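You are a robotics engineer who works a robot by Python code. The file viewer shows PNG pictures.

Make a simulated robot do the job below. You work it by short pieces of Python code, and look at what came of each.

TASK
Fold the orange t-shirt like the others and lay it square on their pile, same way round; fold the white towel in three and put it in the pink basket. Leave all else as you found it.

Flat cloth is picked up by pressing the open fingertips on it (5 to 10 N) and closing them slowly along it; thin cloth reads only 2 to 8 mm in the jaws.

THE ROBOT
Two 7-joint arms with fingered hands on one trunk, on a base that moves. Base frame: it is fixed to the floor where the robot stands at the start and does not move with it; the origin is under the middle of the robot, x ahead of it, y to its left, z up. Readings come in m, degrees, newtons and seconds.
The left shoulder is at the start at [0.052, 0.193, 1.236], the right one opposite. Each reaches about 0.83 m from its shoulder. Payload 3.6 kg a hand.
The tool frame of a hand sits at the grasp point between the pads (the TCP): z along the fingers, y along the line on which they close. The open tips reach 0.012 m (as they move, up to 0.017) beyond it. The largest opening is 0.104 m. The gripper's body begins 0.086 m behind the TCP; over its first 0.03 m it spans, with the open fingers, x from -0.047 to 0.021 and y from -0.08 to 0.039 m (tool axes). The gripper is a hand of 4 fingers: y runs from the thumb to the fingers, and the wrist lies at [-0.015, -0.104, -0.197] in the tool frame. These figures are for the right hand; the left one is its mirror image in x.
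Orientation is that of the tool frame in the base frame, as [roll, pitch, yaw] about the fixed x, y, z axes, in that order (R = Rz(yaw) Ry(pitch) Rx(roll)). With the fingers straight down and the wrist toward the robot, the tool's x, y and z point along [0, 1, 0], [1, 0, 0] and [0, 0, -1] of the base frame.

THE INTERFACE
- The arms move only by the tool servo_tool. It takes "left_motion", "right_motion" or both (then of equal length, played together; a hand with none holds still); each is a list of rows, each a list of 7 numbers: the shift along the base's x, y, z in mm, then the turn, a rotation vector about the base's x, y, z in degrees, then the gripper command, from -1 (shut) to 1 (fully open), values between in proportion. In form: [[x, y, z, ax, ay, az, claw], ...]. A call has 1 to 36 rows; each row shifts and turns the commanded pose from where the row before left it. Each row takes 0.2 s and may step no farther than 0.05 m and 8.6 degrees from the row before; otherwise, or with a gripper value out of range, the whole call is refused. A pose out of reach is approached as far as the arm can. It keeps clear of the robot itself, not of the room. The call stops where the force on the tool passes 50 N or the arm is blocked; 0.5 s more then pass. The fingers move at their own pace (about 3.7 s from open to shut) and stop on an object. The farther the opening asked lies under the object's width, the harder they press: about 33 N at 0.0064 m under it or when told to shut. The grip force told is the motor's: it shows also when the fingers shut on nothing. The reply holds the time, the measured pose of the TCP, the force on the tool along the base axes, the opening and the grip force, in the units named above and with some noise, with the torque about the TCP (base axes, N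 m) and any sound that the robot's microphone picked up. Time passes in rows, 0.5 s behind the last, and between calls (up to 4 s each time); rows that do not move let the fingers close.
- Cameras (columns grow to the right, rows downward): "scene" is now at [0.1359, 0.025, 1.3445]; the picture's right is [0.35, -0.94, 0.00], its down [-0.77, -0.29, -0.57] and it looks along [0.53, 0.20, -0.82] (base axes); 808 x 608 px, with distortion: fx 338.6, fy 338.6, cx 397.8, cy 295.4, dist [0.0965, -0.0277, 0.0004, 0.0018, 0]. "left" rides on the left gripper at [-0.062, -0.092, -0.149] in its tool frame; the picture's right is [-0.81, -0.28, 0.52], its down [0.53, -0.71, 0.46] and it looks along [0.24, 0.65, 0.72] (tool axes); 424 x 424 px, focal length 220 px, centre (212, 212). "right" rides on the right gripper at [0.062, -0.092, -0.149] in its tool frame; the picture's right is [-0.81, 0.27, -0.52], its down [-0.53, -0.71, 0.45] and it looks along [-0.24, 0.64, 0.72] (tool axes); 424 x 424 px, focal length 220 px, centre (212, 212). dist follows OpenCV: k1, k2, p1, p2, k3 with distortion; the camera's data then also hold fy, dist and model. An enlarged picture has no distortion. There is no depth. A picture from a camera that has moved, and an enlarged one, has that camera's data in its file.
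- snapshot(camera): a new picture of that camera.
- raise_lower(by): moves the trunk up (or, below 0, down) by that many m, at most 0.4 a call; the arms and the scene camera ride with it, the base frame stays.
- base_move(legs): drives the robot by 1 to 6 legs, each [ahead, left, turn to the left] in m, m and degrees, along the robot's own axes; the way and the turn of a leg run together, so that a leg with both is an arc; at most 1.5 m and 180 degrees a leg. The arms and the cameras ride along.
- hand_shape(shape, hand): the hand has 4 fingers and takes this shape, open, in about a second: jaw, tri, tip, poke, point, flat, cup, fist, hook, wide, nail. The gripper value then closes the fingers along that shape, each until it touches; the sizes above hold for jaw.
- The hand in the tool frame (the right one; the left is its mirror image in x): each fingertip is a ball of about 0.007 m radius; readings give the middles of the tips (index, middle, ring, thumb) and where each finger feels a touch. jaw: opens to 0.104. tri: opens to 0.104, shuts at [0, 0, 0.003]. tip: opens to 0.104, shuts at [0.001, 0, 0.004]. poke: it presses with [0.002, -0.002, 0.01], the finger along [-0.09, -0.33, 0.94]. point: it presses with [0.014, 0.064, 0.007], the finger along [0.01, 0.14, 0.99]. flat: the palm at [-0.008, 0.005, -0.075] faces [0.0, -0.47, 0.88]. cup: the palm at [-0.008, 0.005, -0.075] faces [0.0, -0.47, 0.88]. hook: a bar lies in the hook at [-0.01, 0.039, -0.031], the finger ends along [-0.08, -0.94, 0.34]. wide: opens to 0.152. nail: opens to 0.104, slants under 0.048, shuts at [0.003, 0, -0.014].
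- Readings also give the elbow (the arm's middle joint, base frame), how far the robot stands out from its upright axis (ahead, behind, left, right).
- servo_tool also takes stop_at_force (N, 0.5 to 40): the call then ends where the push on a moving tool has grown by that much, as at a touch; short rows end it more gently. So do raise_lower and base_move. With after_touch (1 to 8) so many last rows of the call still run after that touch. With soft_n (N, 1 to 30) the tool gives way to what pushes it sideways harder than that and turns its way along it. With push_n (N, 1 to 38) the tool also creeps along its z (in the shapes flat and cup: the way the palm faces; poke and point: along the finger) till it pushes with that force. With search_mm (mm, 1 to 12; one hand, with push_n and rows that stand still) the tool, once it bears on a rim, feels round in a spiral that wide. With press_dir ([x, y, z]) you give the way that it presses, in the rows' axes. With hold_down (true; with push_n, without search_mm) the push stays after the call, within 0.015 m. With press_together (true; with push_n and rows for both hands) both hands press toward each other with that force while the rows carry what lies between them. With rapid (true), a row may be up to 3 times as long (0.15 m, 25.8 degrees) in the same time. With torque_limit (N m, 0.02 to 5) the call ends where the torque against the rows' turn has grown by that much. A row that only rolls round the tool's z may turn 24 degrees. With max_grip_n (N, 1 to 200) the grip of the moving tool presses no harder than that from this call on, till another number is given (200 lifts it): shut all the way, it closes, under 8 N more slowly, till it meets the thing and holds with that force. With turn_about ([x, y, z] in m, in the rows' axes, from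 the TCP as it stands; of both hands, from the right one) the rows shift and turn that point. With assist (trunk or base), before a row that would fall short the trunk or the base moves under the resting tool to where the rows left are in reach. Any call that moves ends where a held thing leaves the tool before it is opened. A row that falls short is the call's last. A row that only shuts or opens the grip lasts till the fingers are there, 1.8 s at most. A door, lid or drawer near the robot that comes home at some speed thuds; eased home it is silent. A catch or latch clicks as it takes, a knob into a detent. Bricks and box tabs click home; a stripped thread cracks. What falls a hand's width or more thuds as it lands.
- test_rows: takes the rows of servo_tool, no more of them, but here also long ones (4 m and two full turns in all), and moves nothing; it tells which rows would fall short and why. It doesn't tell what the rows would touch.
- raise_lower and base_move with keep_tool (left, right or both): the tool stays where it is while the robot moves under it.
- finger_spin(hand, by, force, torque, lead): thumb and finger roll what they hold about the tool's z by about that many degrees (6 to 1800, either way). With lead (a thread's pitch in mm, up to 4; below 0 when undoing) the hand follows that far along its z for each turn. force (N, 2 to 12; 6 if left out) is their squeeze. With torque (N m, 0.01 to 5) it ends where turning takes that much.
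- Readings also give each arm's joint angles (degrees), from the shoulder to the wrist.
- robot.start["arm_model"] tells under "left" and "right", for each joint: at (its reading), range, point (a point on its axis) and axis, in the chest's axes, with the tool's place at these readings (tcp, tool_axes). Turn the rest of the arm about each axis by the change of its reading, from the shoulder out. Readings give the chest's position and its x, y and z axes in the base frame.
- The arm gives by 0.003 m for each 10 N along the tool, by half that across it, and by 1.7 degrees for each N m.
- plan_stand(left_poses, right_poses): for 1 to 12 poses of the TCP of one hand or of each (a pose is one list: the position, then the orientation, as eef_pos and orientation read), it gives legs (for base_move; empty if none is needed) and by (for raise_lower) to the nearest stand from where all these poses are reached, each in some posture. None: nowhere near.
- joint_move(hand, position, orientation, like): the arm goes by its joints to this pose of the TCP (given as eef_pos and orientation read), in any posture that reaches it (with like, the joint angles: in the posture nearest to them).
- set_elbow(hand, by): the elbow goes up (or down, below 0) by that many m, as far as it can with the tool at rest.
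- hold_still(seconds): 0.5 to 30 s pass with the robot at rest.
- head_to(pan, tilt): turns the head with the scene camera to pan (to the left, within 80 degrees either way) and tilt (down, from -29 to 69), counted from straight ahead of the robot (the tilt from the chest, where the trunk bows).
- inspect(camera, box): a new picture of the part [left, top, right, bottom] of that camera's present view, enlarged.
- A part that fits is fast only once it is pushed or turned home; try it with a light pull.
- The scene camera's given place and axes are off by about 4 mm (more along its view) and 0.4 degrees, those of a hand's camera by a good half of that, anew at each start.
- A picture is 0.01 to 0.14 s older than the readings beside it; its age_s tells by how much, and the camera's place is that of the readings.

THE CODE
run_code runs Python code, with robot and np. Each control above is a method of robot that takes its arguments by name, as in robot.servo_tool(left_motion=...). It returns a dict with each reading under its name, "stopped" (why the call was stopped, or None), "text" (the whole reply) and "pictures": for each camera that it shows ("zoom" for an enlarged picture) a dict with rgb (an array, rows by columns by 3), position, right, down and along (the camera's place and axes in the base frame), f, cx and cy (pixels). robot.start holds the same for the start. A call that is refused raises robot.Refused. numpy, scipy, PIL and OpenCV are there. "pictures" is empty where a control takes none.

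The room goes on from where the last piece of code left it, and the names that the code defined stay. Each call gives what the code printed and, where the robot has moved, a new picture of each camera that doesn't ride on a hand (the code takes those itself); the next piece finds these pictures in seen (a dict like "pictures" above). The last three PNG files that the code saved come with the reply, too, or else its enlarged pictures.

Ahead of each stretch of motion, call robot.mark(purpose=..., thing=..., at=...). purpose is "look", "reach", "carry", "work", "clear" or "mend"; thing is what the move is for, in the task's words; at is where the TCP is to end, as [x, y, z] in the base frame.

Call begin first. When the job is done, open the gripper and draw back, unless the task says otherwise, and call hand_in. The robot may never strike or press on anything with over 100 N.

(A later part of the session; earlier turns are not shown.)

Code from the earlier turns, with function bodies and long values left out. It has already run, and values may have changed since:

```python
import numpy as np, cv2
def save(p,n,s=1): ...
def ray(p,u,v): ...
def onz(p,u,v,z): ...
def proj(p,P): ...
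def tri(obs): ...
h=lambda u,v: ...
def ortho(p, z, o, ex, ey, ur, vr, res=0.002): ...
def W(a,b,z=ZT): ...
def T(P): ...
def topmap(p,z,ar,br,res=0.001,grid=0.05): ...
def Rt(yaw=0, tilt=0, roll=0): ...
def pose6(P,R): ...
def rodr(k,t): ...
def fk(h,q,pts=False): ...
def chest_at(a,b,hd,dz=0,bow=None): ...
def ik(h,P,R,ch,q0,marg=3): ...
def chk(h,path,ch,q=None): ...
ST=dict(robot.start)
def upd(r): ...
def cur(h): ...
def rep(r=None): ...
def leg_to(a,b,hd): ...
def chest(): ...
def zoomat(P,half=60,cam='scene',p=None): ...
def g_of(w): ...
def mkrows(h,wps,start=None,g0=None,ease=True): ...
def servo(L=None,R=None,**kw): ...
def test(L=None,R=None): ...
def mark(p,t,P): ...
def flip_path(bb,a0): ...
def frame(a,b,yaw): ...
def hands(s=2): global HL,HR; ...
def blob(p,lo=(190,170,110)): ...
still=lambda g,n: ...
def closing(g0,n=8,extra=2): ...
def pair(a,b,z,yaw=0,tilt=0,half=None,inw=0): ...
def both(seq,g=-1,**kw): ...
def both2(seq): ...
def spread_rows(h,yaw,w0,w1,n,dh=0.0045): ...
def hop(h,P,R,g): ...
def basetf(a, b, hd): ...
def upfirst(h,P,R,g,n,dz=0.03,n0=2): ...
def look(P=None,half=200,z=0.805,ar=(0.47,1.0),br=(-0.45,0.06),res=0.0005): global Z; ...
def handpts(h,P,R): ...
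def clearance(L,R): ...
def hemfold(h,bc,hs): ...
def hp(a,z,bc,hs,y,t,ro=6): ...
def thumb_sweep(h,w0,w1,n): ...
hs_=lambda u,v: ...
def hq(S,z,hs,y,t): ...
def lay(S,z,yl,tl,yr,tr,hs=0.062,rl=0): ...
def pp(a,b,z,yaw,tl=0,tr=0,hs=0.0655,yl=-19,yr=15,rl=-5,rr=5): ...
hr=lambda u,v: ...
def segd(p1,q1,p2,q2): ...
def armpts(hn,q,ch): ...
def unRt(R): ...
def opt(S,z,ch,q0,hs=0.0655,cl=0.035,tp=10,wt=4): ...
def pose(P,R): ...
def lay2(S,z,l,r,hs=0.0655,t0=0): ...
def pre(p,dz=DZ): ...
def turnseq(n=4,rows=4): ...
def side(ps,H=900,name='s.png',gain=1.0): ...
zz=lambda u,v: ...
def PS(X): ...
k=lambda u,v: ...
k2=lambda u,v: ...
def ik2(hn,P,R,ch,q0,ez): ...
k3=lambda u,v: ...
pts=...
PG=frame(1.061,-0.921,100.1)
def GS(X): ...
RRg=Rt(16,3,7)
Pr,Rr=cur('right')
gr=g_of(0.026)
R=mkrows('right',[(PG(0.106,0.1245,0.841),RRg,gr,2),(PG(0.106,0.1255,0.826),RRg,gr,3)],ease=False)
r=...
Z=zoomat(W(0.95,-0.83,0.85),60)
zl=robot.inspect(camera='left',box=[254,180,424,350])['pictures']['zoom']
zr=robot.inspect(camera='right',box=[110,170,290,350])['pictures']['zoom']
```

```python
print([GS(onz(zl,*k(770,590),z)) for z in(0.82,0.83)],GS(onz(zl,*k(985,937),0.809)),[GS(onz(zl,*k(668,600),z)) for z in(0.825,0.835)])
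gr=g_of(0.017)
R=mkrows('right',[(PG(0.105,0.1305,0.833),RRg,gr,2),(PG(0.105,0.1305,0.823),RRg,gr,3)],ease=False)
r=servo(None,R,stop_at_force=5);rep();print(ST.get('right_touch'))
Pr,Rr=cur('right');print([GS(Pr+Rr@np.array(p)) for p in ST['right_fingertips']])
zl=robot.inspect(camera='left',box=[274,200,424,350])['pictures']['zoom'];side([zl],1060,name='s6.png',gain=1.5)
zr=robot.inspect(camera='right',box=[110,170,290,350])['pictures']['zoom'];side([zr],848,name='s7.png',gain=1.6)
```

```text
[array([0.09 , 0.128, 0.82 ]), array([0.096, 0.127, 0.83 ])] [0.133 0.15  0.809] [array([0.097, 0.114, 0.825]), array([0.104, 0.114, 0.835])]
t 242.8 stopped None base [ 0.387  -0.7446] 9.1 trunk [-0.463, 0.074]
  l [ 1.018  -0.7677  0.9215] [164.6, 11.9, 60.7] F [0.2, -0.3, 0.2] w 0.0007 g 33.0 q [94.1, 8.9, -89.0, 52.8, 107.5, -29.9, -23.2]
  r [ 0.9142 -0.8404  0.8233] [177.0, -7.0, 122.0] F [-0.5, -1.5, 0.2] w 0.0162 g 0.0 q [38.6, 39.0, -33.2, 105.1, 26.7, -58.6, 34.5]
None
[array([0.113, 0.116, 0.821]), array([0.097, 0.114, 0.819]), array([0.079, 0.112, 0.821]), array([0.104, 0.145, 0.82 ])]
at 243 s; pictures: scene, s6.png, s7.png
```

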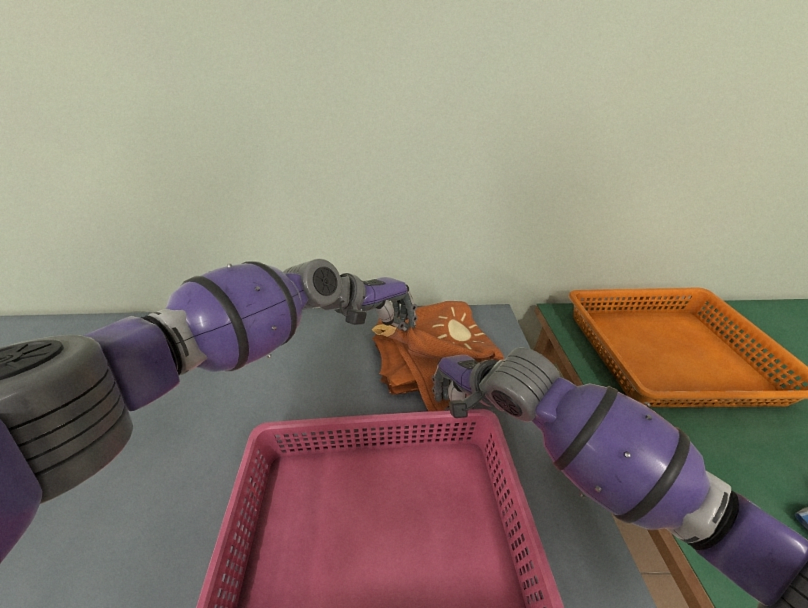

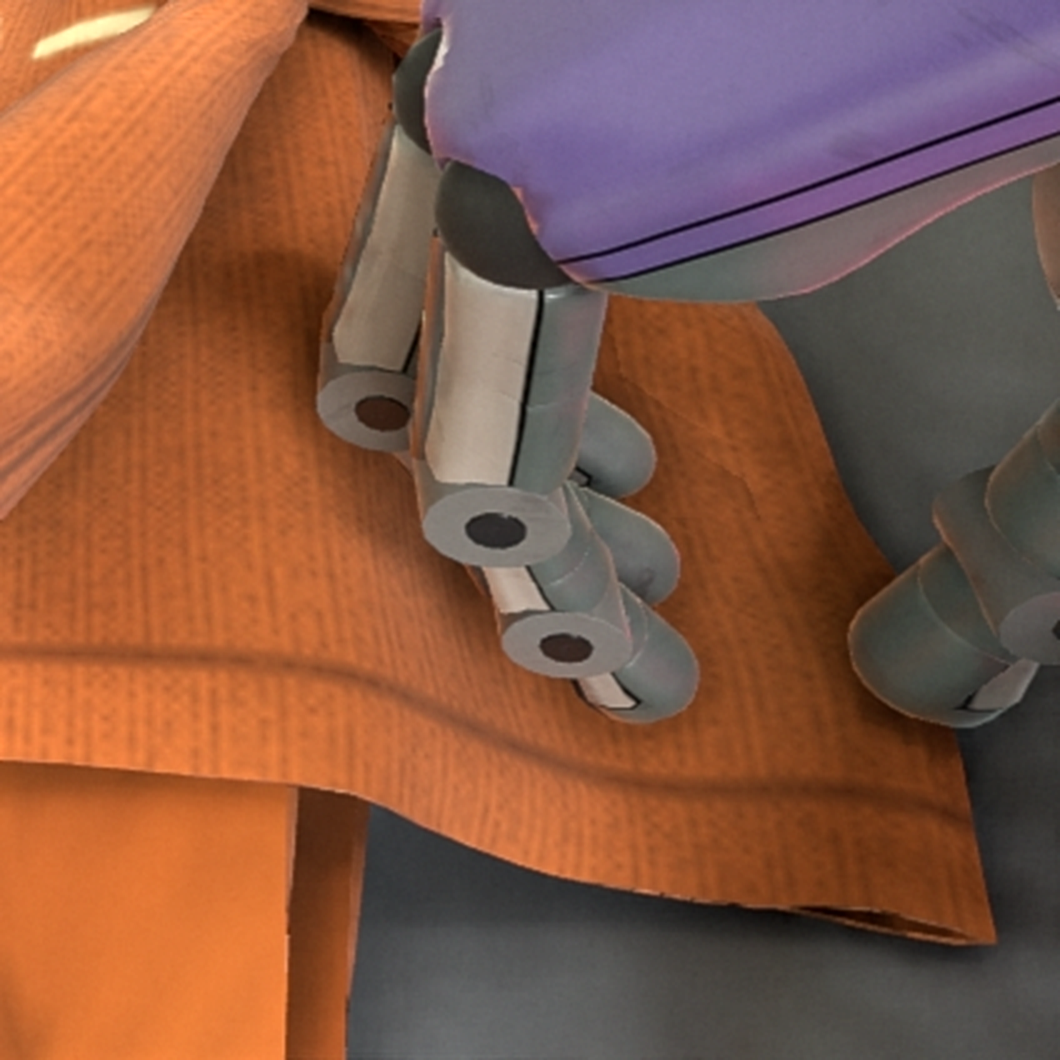

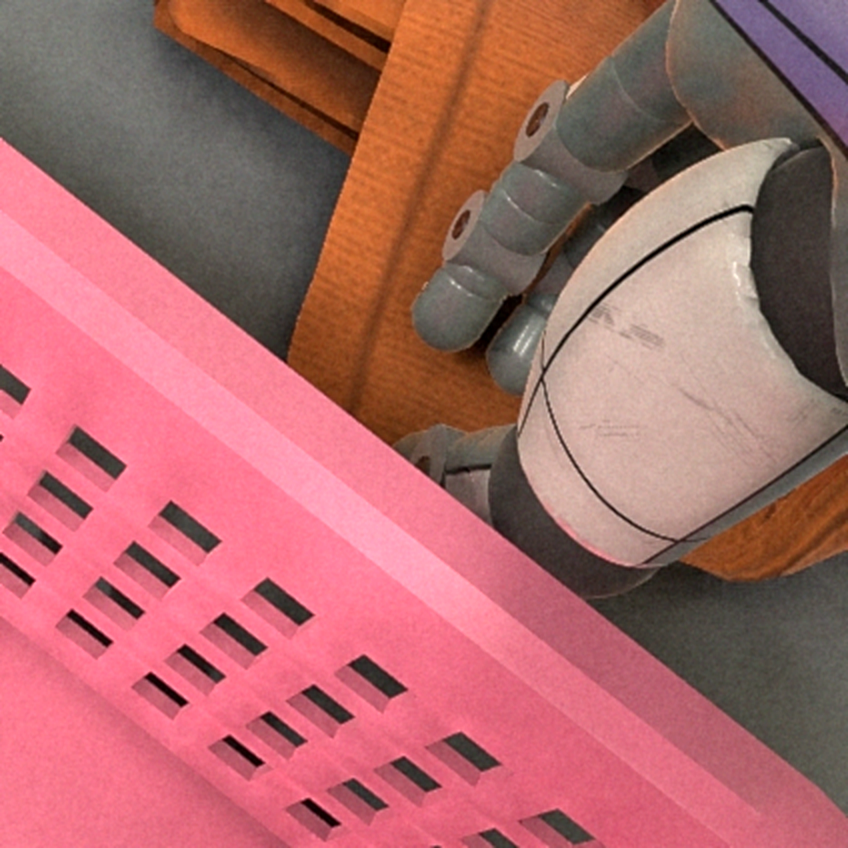

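```python
gr=g_of(0.0205);RRg=Rt(17,-4,5)
R=mkrows('right',[(PG(0.105,0.1315,0.823),RRg,gr,2),(PG(0.105,0.1315,0.819),RRg,gr,1)],ease=False)
mark('work','orange t-shirt',PG(0.105,0.1315,0.815))
r=servo(None,R);rep()
r=servo(None,still(gr,4)+closing(gr,6,1),push_n=6);rep();print(ST.get('right_touch'),ST['right_fingertips'])
zl=robot.inspect(camera='left',box=[274,200,424,350])['pictures']['zoom'];side([zl],1060,name='s6.png',gain=1.5)
zr=robot.inspect(camera='right',box=[110,170,290,350])['pictures']['zoom'];side([zr],848,name='s7.png',gain=1.6)
```

```text
t 243.6 stopped None base [ 0.387  -0.7446] 9.1 trunk [-0.463, 0.074]
  l [ 1.0172 -0.7676  0.9219] [164.5, 11.8, 60.8] F [0.1, -0.1, -0.1] w 0.0007 g 32.3 q [94.1, 8.9, -89.0, 52.8, 107.5, -29.9, -23.2]
  r [ 0.9133 -0.8409  0.8222] [-176.6, -5.0, 122.6] F [-1.4, -1.7, 5.3] w 0.02 g 0.1 q [43.8, 37.7, -35.5, 101.9, 31.0, -65.9, 31.4]
STOPPED stopped in row 10 (right hand): the held thing left the tool; the commanded pose is now the measured one
t 248.8 stopped stopped in row 10 (right hand): the held thing left the tool; the commanded pose is now the measured one base [ 0.387  -0.7446] 9.1 trunk [-0.463, 0.074]
  l [ 1.0179 -0.7675  0.9216] [164.6, 11.9, 60.7] F [0.3, -0.1, -0.1] w 0.0007 g 32.5 q [94.1, 8.9, -89.0, 52.8, 107.5, -29.9, -23.2]
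  r [ 0.914 -0.84   0.814] [-176.4, -5.0, 122.6] F [0.8, -0.3, 4.9] w 0.0 g 0.1 q [43.6, 37.1, -35.8, 100.7, 30.6, -65.0, 31.0]
None [[0.0059, 0.0081, 0.0055], [-0.0106, 0.004, 0.0039], [-0.027, 0.0016, 0.001], [-0.0004, -0.0031, 0.0031]]
at 250 s; pictures: scene, s6.png, s7.png
```

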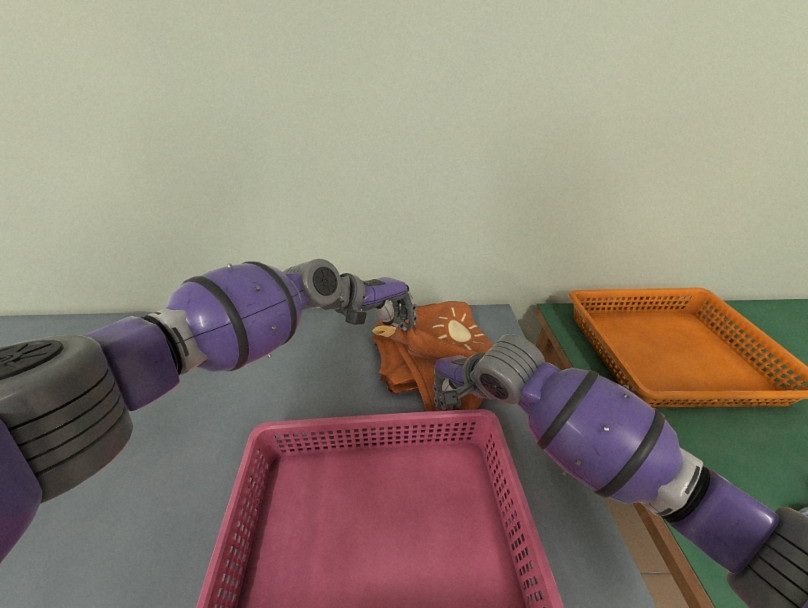

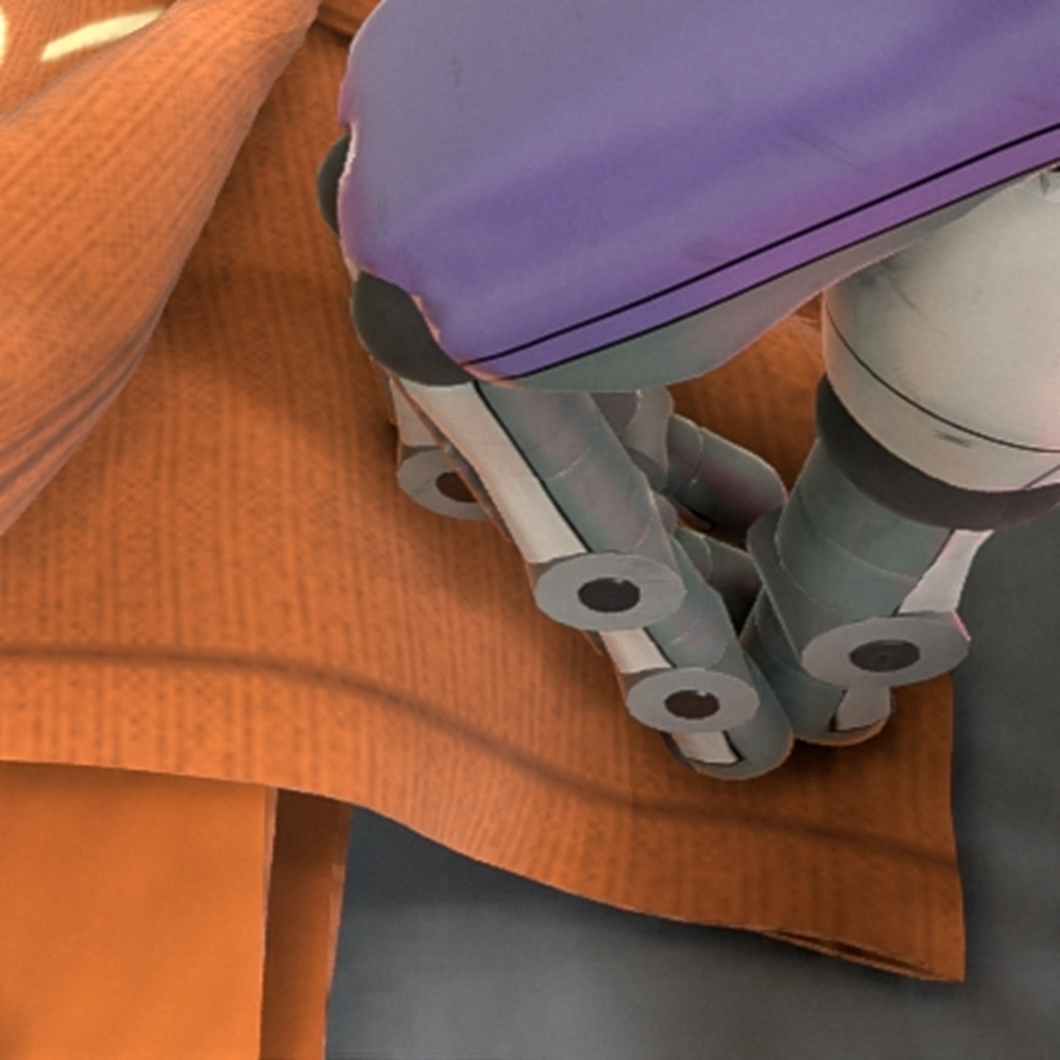

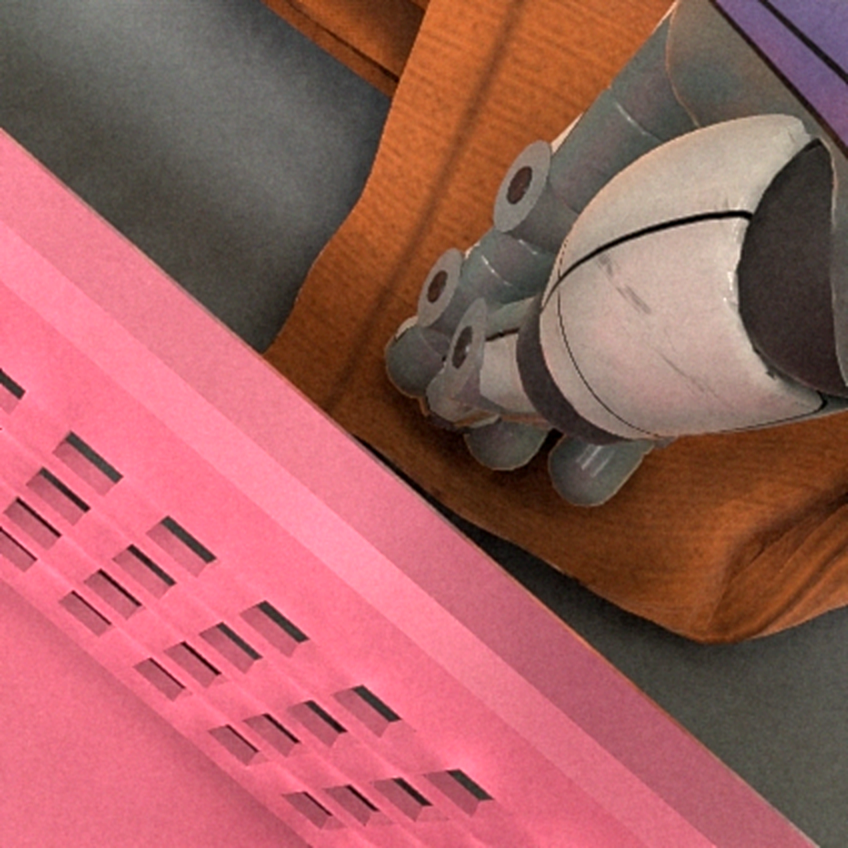

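```python
print('seam',[GS(onz(zr,*k3(u,v),0.808)) for u,v in[(365,445),(470,520),(560,572),(700,642)]])
print('seam L',[GS(onz(zl,*k(u,v),0.808)) for u,v in[(965,978),(953,780),(950,680)]],'hem',[GS(onz(zl,*k(u,v),0.808)) for u,v in[(780,932),(600,905)]])
print('pile edge',[GS(onz(zl,*k(u,v),0.835)) for u,v in[(266,800),(260,1050)]],[GS(onz(zl,*k(u,v),0.803)) for u,v in[(350,830),(326,1050)]])
print('rim',[(GS(onz(zr,*k3(u,v),0.87)),T(onz(zr,*k3(u,v),0.87)).round(3)) for u,v in[(0,130),(400,475),(800,805)]])
hands()
print('ring',[ (cur('right')[1].T@(tri(o)[0]-cur('right')[0])).round(3) for o in [[(zl,*k(608,596)),(zr,*k3(520,185))],[(zl,*k(692,704)),(zr,*k3(437,286))],[(zl,*k(884,655)),(zr,*k3(463,346))]]])
```

```text
seam [array([0.116, 0.147, 0.808]), array([0.094, 0.148, 0.808]), array([0.076, 0.147, 0.808]), array([0.046, 0.143, 0.808])]
seam L [array([0.139, 0.149, 0.808]), array([0.115, 0.15 , 0.808]), array([0.101, 0.151, 0.808])] hem [array([0.139, 0.132, 0.808]), array([0.142, 0.113, 0.808])]
pile edge [array([0.15 , 0.078, 0.835]), array([0.18 , 0.081, 0.835])] [array([0.138, 0.083, 0.803]), array([0.168, 0.083, 0.803])]
rim [(array([0.176, 0.167, 0.87 ]), array([ 0.865, -0.777,  0.87 ])), (array([0.122, 0.174, 0.87 ]), array([ 0.868, -0.832,  0.87 ])), (array([0.066, 0.18 , 0.87 ]), array([ 0.872, -0.888,  0.87 ]))]
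ring [array([ 0.017,  0.016, -0.035]), array([ 0.016,  0.008, -0.011]), array([ 0.015, -0.01 , -0.025])]
at 250 s; pictures: hands.png
```

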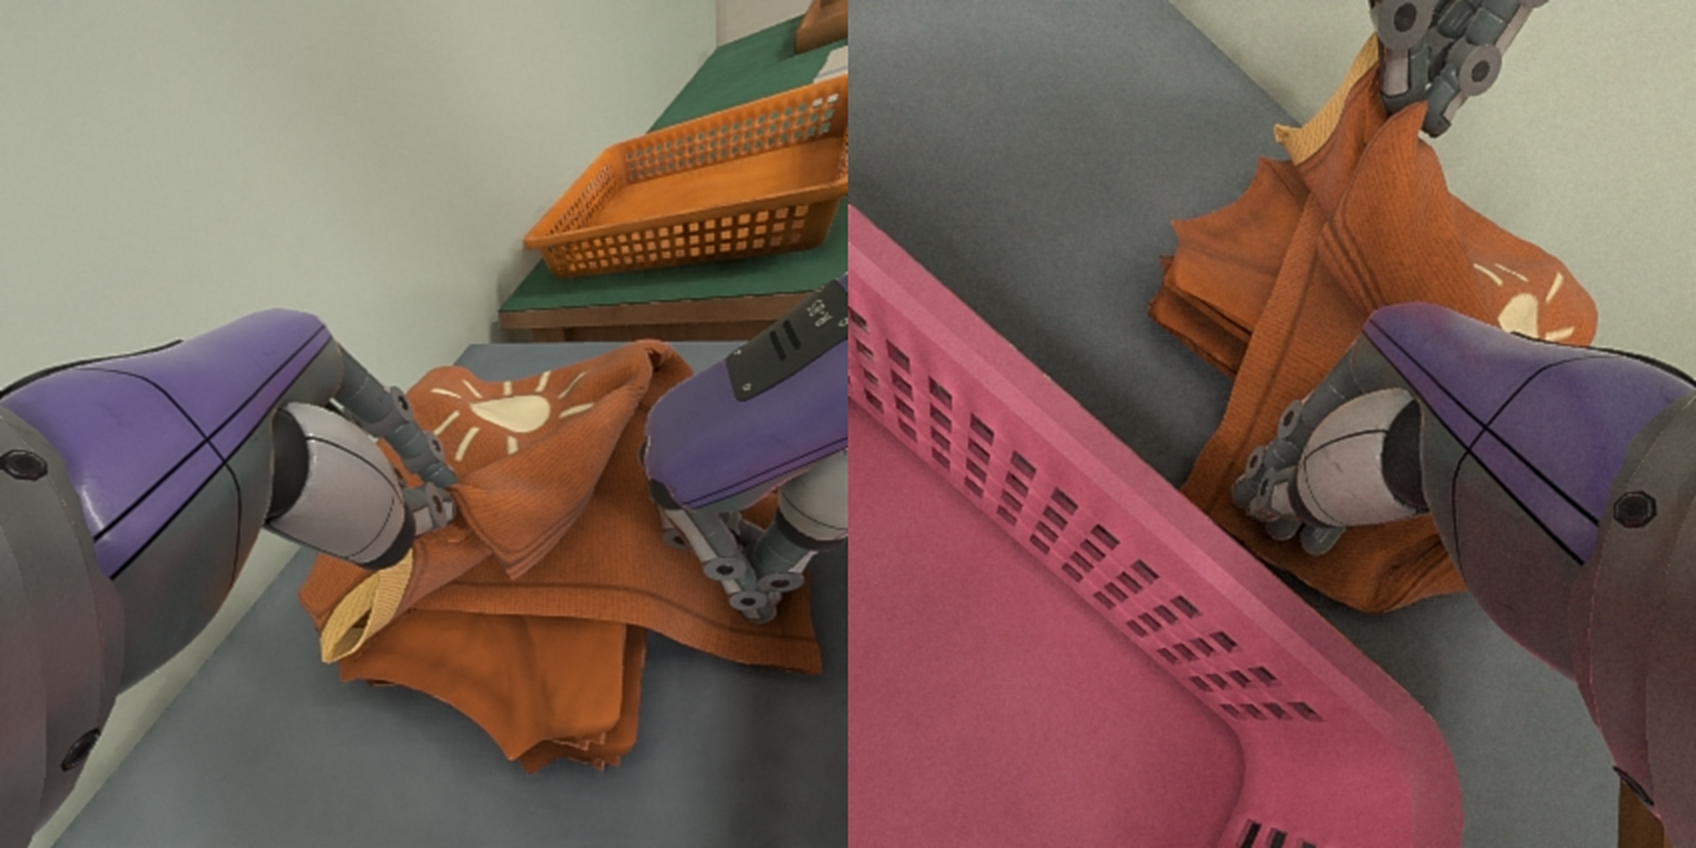

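```python
gr=g_of(0.034);RRg=Rt(82,0,-1)
R=mkrows('right',[(PG(0.104,0.132,0.832),Rt(22,-3,4),g_of(0.004),2),(PG(0.10,0.136,0.845),Rt(52,-1,1),g_of(0.018),4),(PG(0.098,0.139,0.836),Rt(76,0,-1),gr,4),(PG(0.098,0.139,0.821),RRg,gr,3)])
PL1=PG(0.132,-0.03,0.927);RL1=Rt(-50,18,-16)
L=mkrows('left',[(PL1,RL1,-1,6),(PL1,RL1,-1,7)])
test(L,R);print(clearance(L,R))
chk('right',[(PG(0.10,0.136,0.845),Rt(52,-1,1)),(PG(0.098,0.139,0.821),RRg),(PG(0.105,0.03,0.858),Rt(55,20,5))],chest(),ST['right_joint angles'])
mark('mend','orange t-shirt',PG(0.098,0.139,0.815))
r=servo(L,R);rep();print(ST.get('right_touch'),T(np.array(ST['right_elbow'])).round(3))
hands()
zl=robot.inspect(camera='left',box=[274,200,424,350])['pictures']['zoom'];side([zl],1060,name='s6.png',gain=1.5)
```

```text
left hand would fall short: row 4, 5 (row 4: the arm is stretched; short by 0.009 m and 1.0 degrees; the last pose is in reach with the trunk moved by -0.05 m; with assist the robot looks for a place from which the rows are in reach)
left fingertips at the last pose, as now bent (base frame): [[1.249, -0.478, 0.929], [1.252, -0.456, 0.923], [1.259, -0.443, 0.921], [1.241, -0.466, 0.928]]
right fingertips at the last pose, as now bent (base frame): [[1.097, -0.565, 0.813], [1.115, -0.567, 0.816], [1.131, -0.565, 0.819], [1.105, -0.565, 0.817]]
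[0.071 0.074 0.079 0.085 0.089 0.092 0.094 0.097 0.1   0.102 0.105 0.106 0.106]
r [ 0.91  -0.846  0.845] err 0 0.0 [ 49.  43. -36.  98.  58. -61. -13.] elb [ 0.63 -1.11  1.03] wr [ 0.86 -0.94  1.04]
r [ 0.907 -0.849  0.821] err 0 0.0 [ 53.  39. -36.  84.  77. -68. -56.] elb [ 0.65 -1.09  1.03] wr [ 0.9  -0.95  1.02]
r [ 1.013 -0.823  0.858] err 0 0.0 [ 54.  31. -25.  70.  82. -51. -49.] elb [ 0.66 -1.05  1.02] wr [ 0.94 -0.97  1.01]
t 251.1 stopped None base [ 0.387  -0.7446] 9.1 trunk [-0.463, 0.074]
  l [ 1.0507 -0.7803  0.9258] [163.3, 14.1, 58.5] F [0.0, -0.6, 0.2] w 0.0007 g 32.8 q [93.3, -8.5, -73.9, 16.8, 118.2, -43.9, -51.5]
  r [ 0.9113 -0.8443  0.8383] [-177.8, -2.8, 142.3] F [-0.3, -0.4, 0.1] w 0.0096 g 0.0 q [47.7, 42.9, -37.9, 101.2, 46.5, -60.9, 9.5]
None [ 0.626 -1.108  1.029]
at 251 s; pictures: scene, hands.png, s6.png
```

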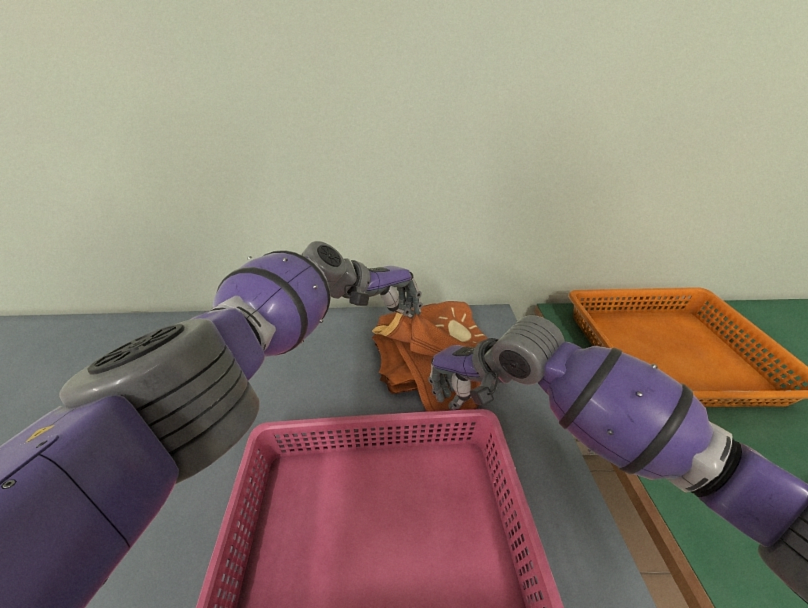

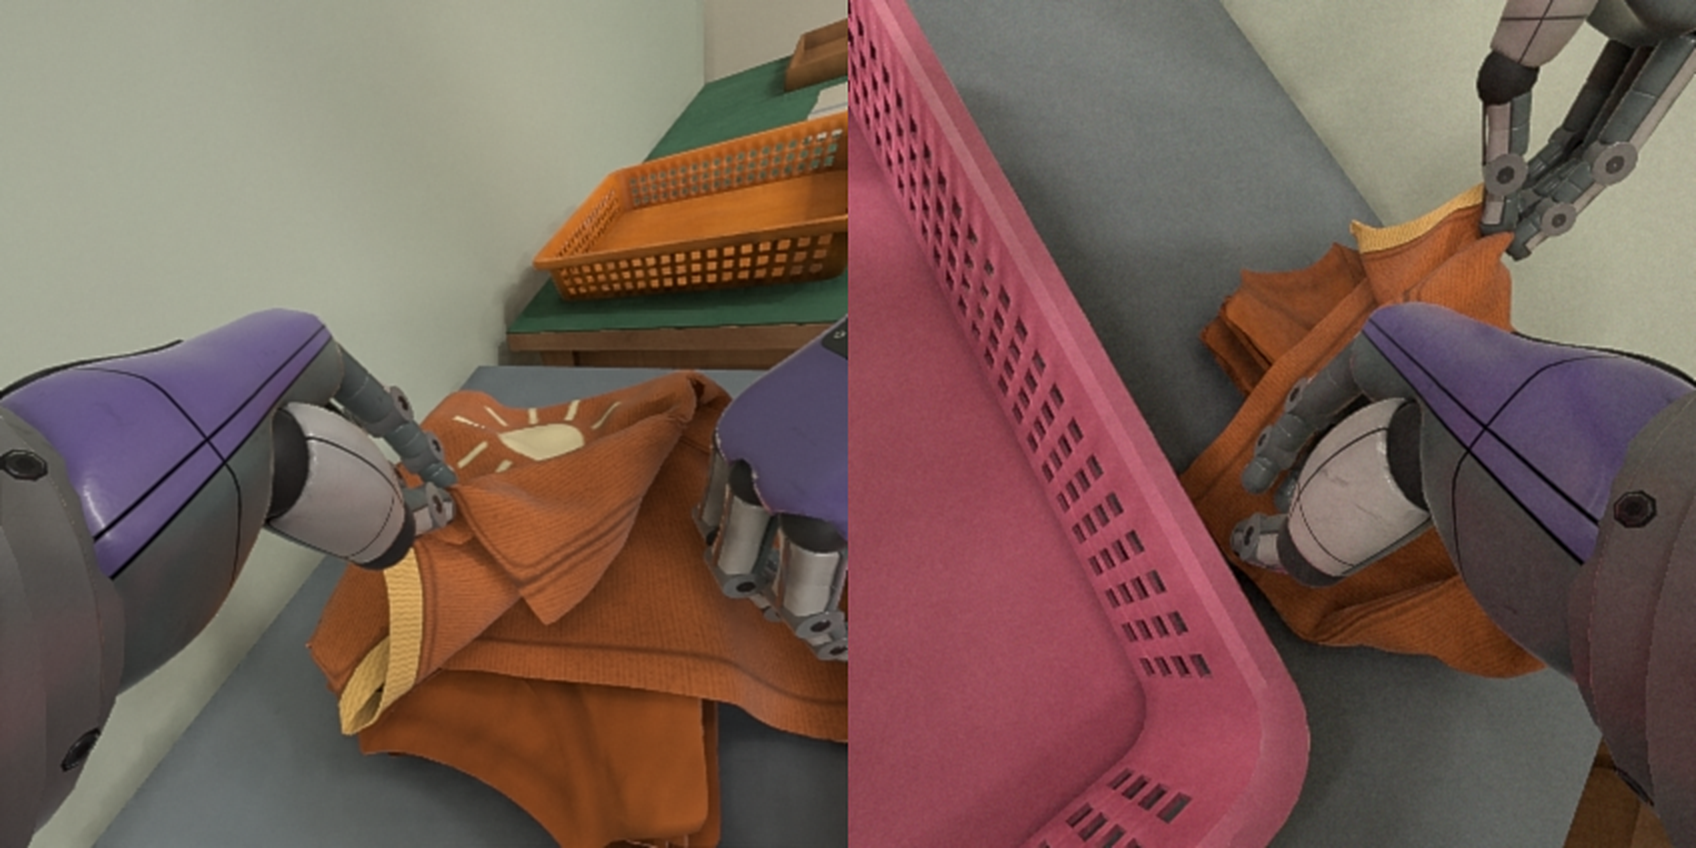

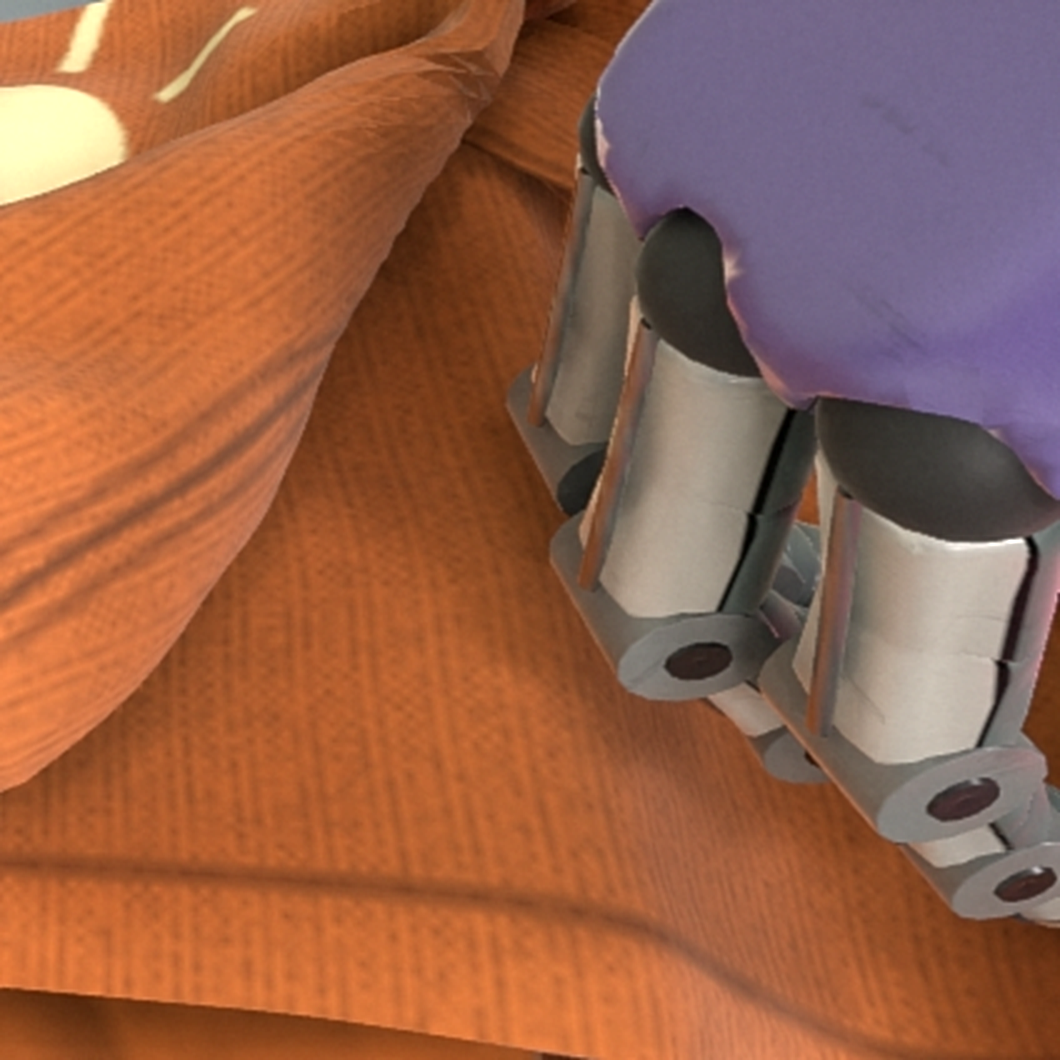

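```python
print(ST['text'][:400])
R=mkrows('right',[(PG(0.099,0.138,0.839),Rt(70,0,0),gr,4),(PG(0.098,0.139,0.820),RRg,gr,4)])
test(None,R)
r=servo(None,R);rep();print(ST.get('right_touch'),T(np.array(ST['right_elbow'])).round(3))
Pr,Rr=cur('right');print([GS(Pr+Rr@np.array(p)) for p in ST['right_fingertips']])
hands()
```

```text
time_s: 251.1
left_eef_pos: [1.2243, -0.4626, 0.9258]
left_orientation: [163.3, 14.1, 58.5]
left_ft_force: [0.0, -0.6, 0.2]
left_wrist_torque: [0.07, 0.05, 0.04]
left_width: 0.0007
left_finger_force: 32.8
left_shape: jaw
left_fingertips: [[-0.0082, 0.0134, 0.0044], [0.0123, 0.004, 0.002], [0.0271, 0.0031, 0.0], [-0.003, 0.001, -0.0006]]
left_joint angles: [93.3, -8.5, -73.9, 16.8, 118.2, -43.9, -5
TOO BIG right 6.460634298954814 9.706254434394257
every row is in reach
right fingertips at the last pose, as now bent (base frame): [[1.097, -0.557, 0.816], [1.114, -0.555, 0.816], [1.129, -0.552, 0.821], [1.106, -0.581, 0.817]]
t 253.1 stopped None base [ 0.387  -0.7446] 9.1 trunk [-0.463, 0.074]
  l [ 1.0508 -0.78    0.9257] [163.4, 14.0, 58.6] F [0.1, -0.5, -0.1] w 0.0007 g 33.1 q [93.3, -8.6, -74.0, 16.7, 118.1, -43.9, -51.5]
  r [ 0.9065 -0.8486  0.82  ] [179.9, 1.1, -172.2] F [-0.5, -0.9, -0.2] w 0.0337 g 0.0 q [55.7, 42.2, -42.9, 83.9, 81.1, -63.5, -55.0]
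None [ 0.654 -1.098  1.045]
[array([0.123, 0.138, 0.816]), array([0.118, 0.121, 0.816]), array([0.115, 0.106, 0.82 ]), array([0.074, 0.147, 0.817])]
at 253 s; pictures: scene, hands.png
```

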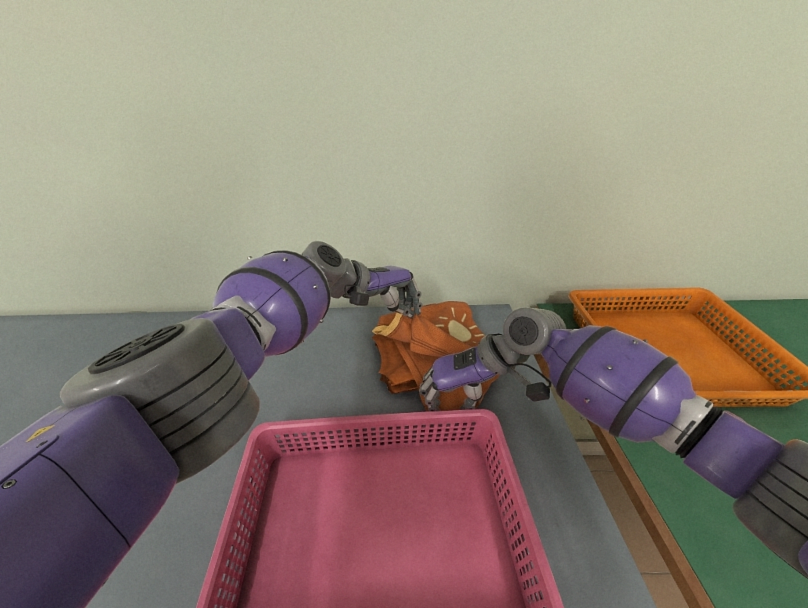

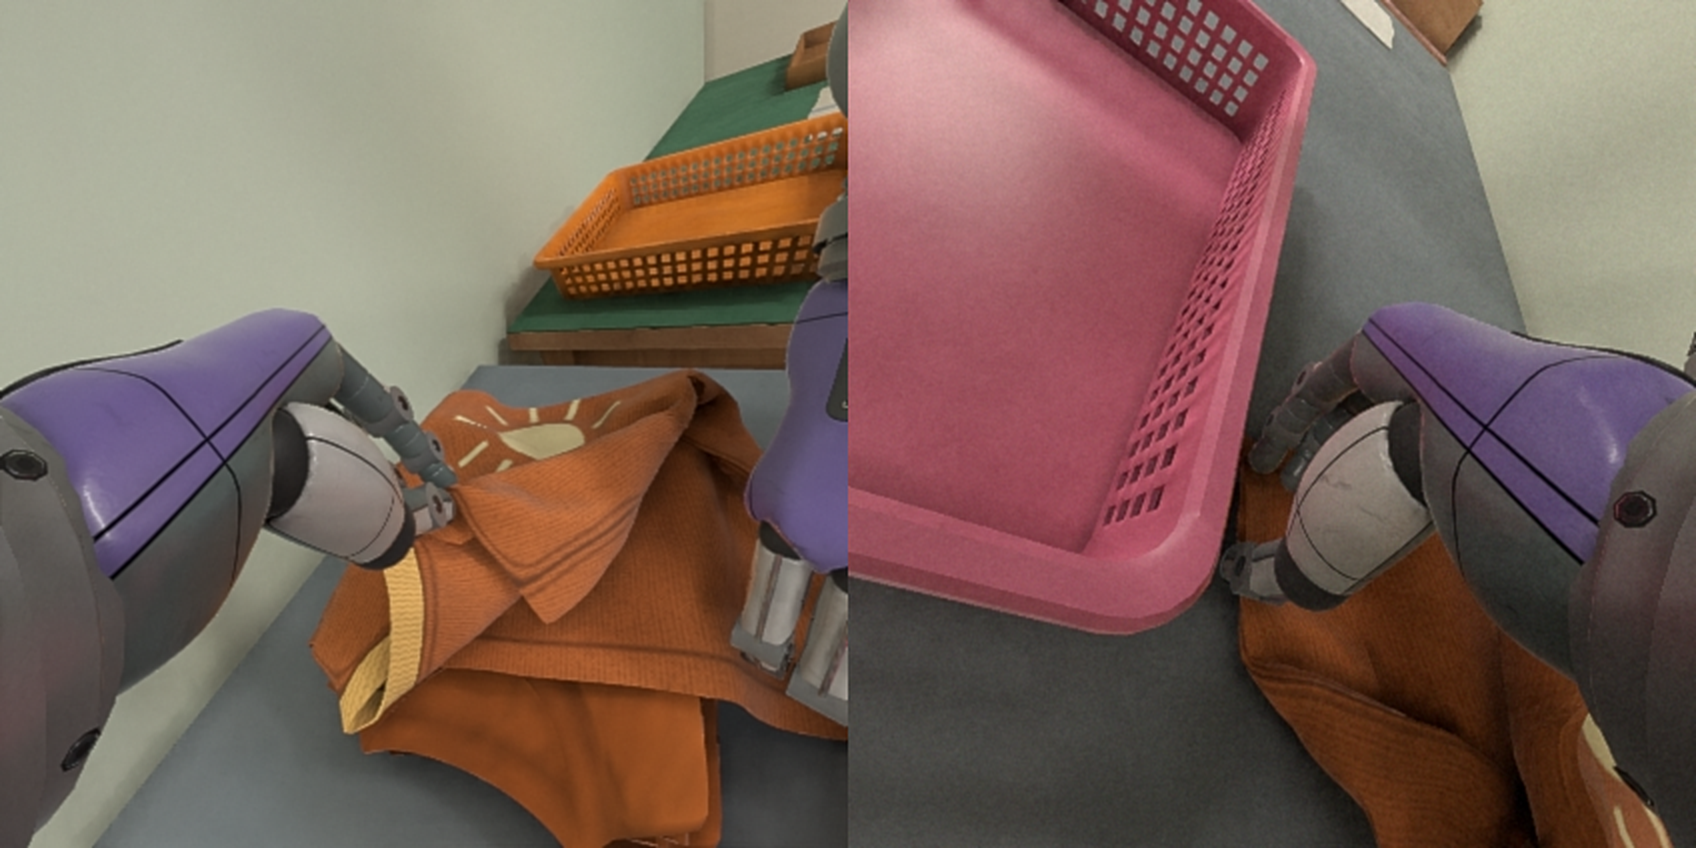

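```python
eTg=PG(0,1,0)-PG(0,0,0);eSg=PG(1,0,0)-PG(0,0,0)
rows=still(gr,4)+closing(gr,7,1)
rows[0][0:3]=list(map(float,-eTg*3.5+np.array([0,0,-2.5])))
mark('work','orange t-shirt',PG(0.098,0.1355,0.814))
r=servo(None,rows,push_n=7);rep();print(ST.get('right_touch'),ST['right_fingertips'])
zr=robot.inspect(camera='right',box=[140,170,320,350])['pictures']['zoom'];side([zr],848,name='s7.png',gain=1.9)
Z=zoomat(W(0.95,-0.83,0.85),60);save(Z,'z.png',1.3)
```

```text
t 256.8 stopped None base [ 0.3871 -0.7446] 9.1 trunk [-0.463, 0.074]
  l [ 1.0509 -0.7798  0.9253] [163.3, 14.0, 58.5] F [0.0, -0.2, 0.1] w 0.0007 g 32.6 q [93.5, -9.6, -73.4, 14.5, 118.6, -44.5, -53.0]
  r [ 0.9119 -0.8476  0.8121] [179.5, 1.2, -172.4] F [0.8, -0.3, 8.3] w 0.0068 g 32.6 q [55.8, 40.9, -42.9, 81.3, 81.3, -62.8, -56.9]
None [[0.0065, 0.0105, 0.0034], [-0.0095, 0.0103, 0.0032], [-0.0277, 0.0066, 0.0003], [0.0025, -0.0029, -0.0002]]
at 257 s; pictures: scene, s7.png, z.png
```

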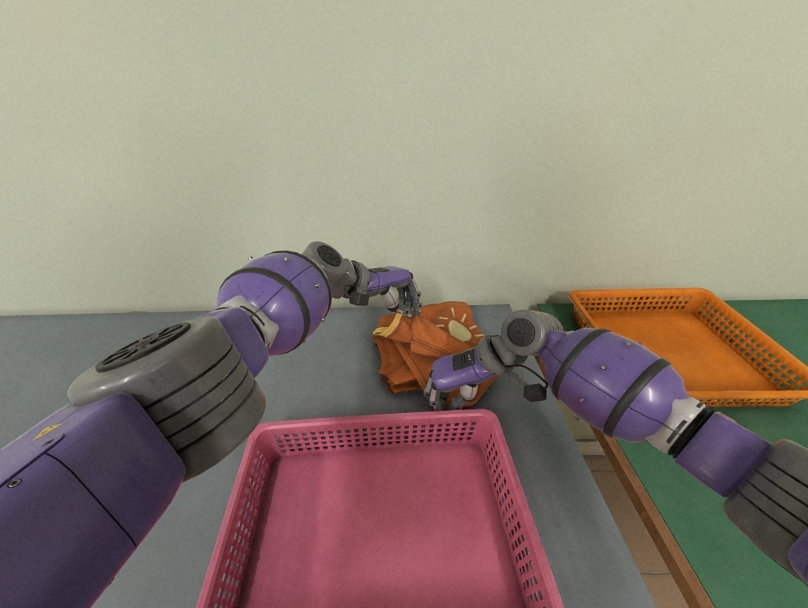

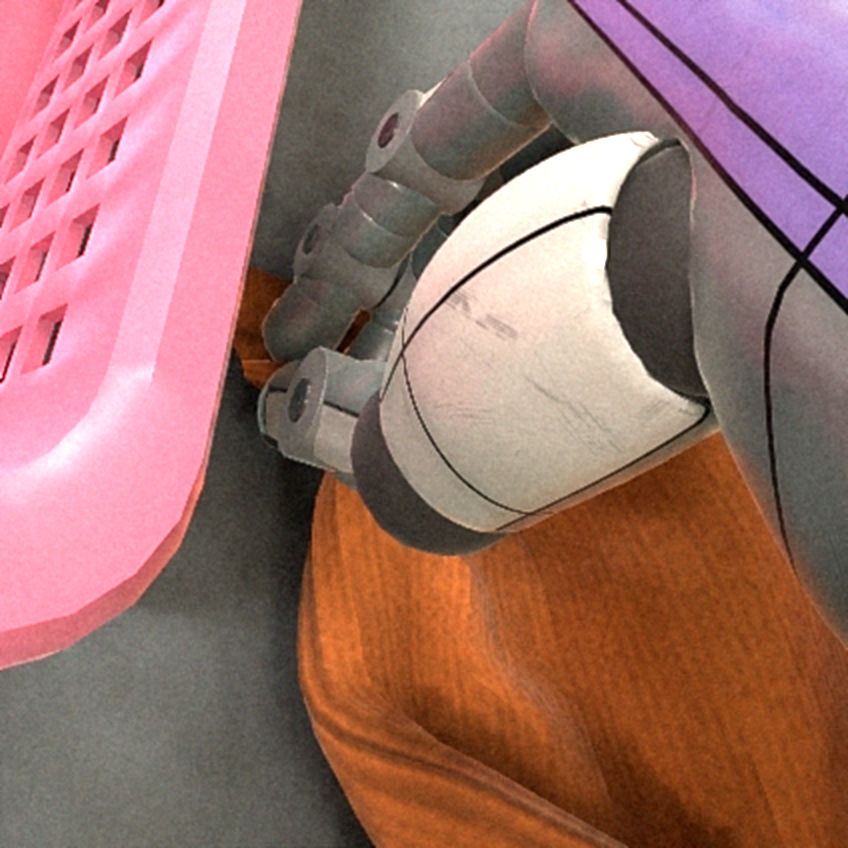

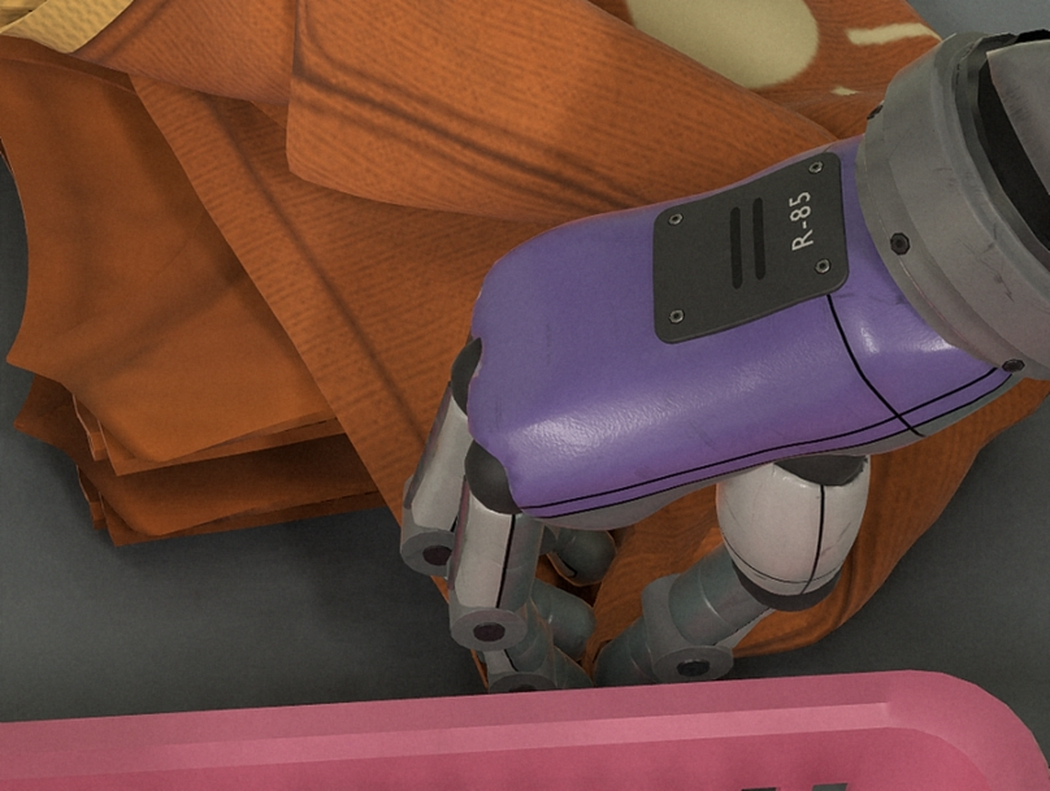

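```python
R=mkrows('right',[(PG(0.099,0.132,0.85),Rt(80,2,0),-1,3),(PG(0.103,0.102,0.883),Rt(72,8,1),-1,3),(PG(0.108,0.062,0.884),Rt(60,14,3),-1,3),(PG(0.110,0.034,0.866),Rt(50,18,5),-1,4)])
test(None,R);print(clearance(still(-1,len(R)),R))
mark('work','orange t-shirt',PG(0.110,0.034,0.866))
r=servo(None,R);rep();print(ST.get('right_touch'))
Z=zoomat(W(0.99,-0.83,0.86),65);save(Z,'z.png',1.3);hands()
```

```text
every row is in reach
right fingertips at the last pose, as now bent (base frame): [[1.191, -0.499, 0.863], [1.206, -0.507, 0.861], [1.219, -0.518, 0.861], [1.189, -0.514, 0.861]]
[ 0.09   0.084  0.079  0.071  0.057  0.044  0.03   0.016  0.007 -0.    -0.005 -0.007 -0.007]
t 259.9 stopped None base [ 0.387  -0.7446] 9.1 trunk [-0.463, 0.074]
  l [ 1.051  -0.7801  0.9251] [163.3, 13.9, 58.6] F [0.1, 0.0, -0.1] w 0.0006 g 32.9 q [93.5, -9.8, -73.3, 14.2, 118.7, -44.6, -53.2]
  r [ 1.0063 -0.8193  0.8635] [162.2, -4.9, 156.1] F [-1.6, -2.6, 3.0] w 0.004 g 32.9 q [54.8, 35.6, -33.2, 76.9, 76.8, -44.7, -33.9]
None
at 262 s; pictures: scene, z.png, hands.png
```

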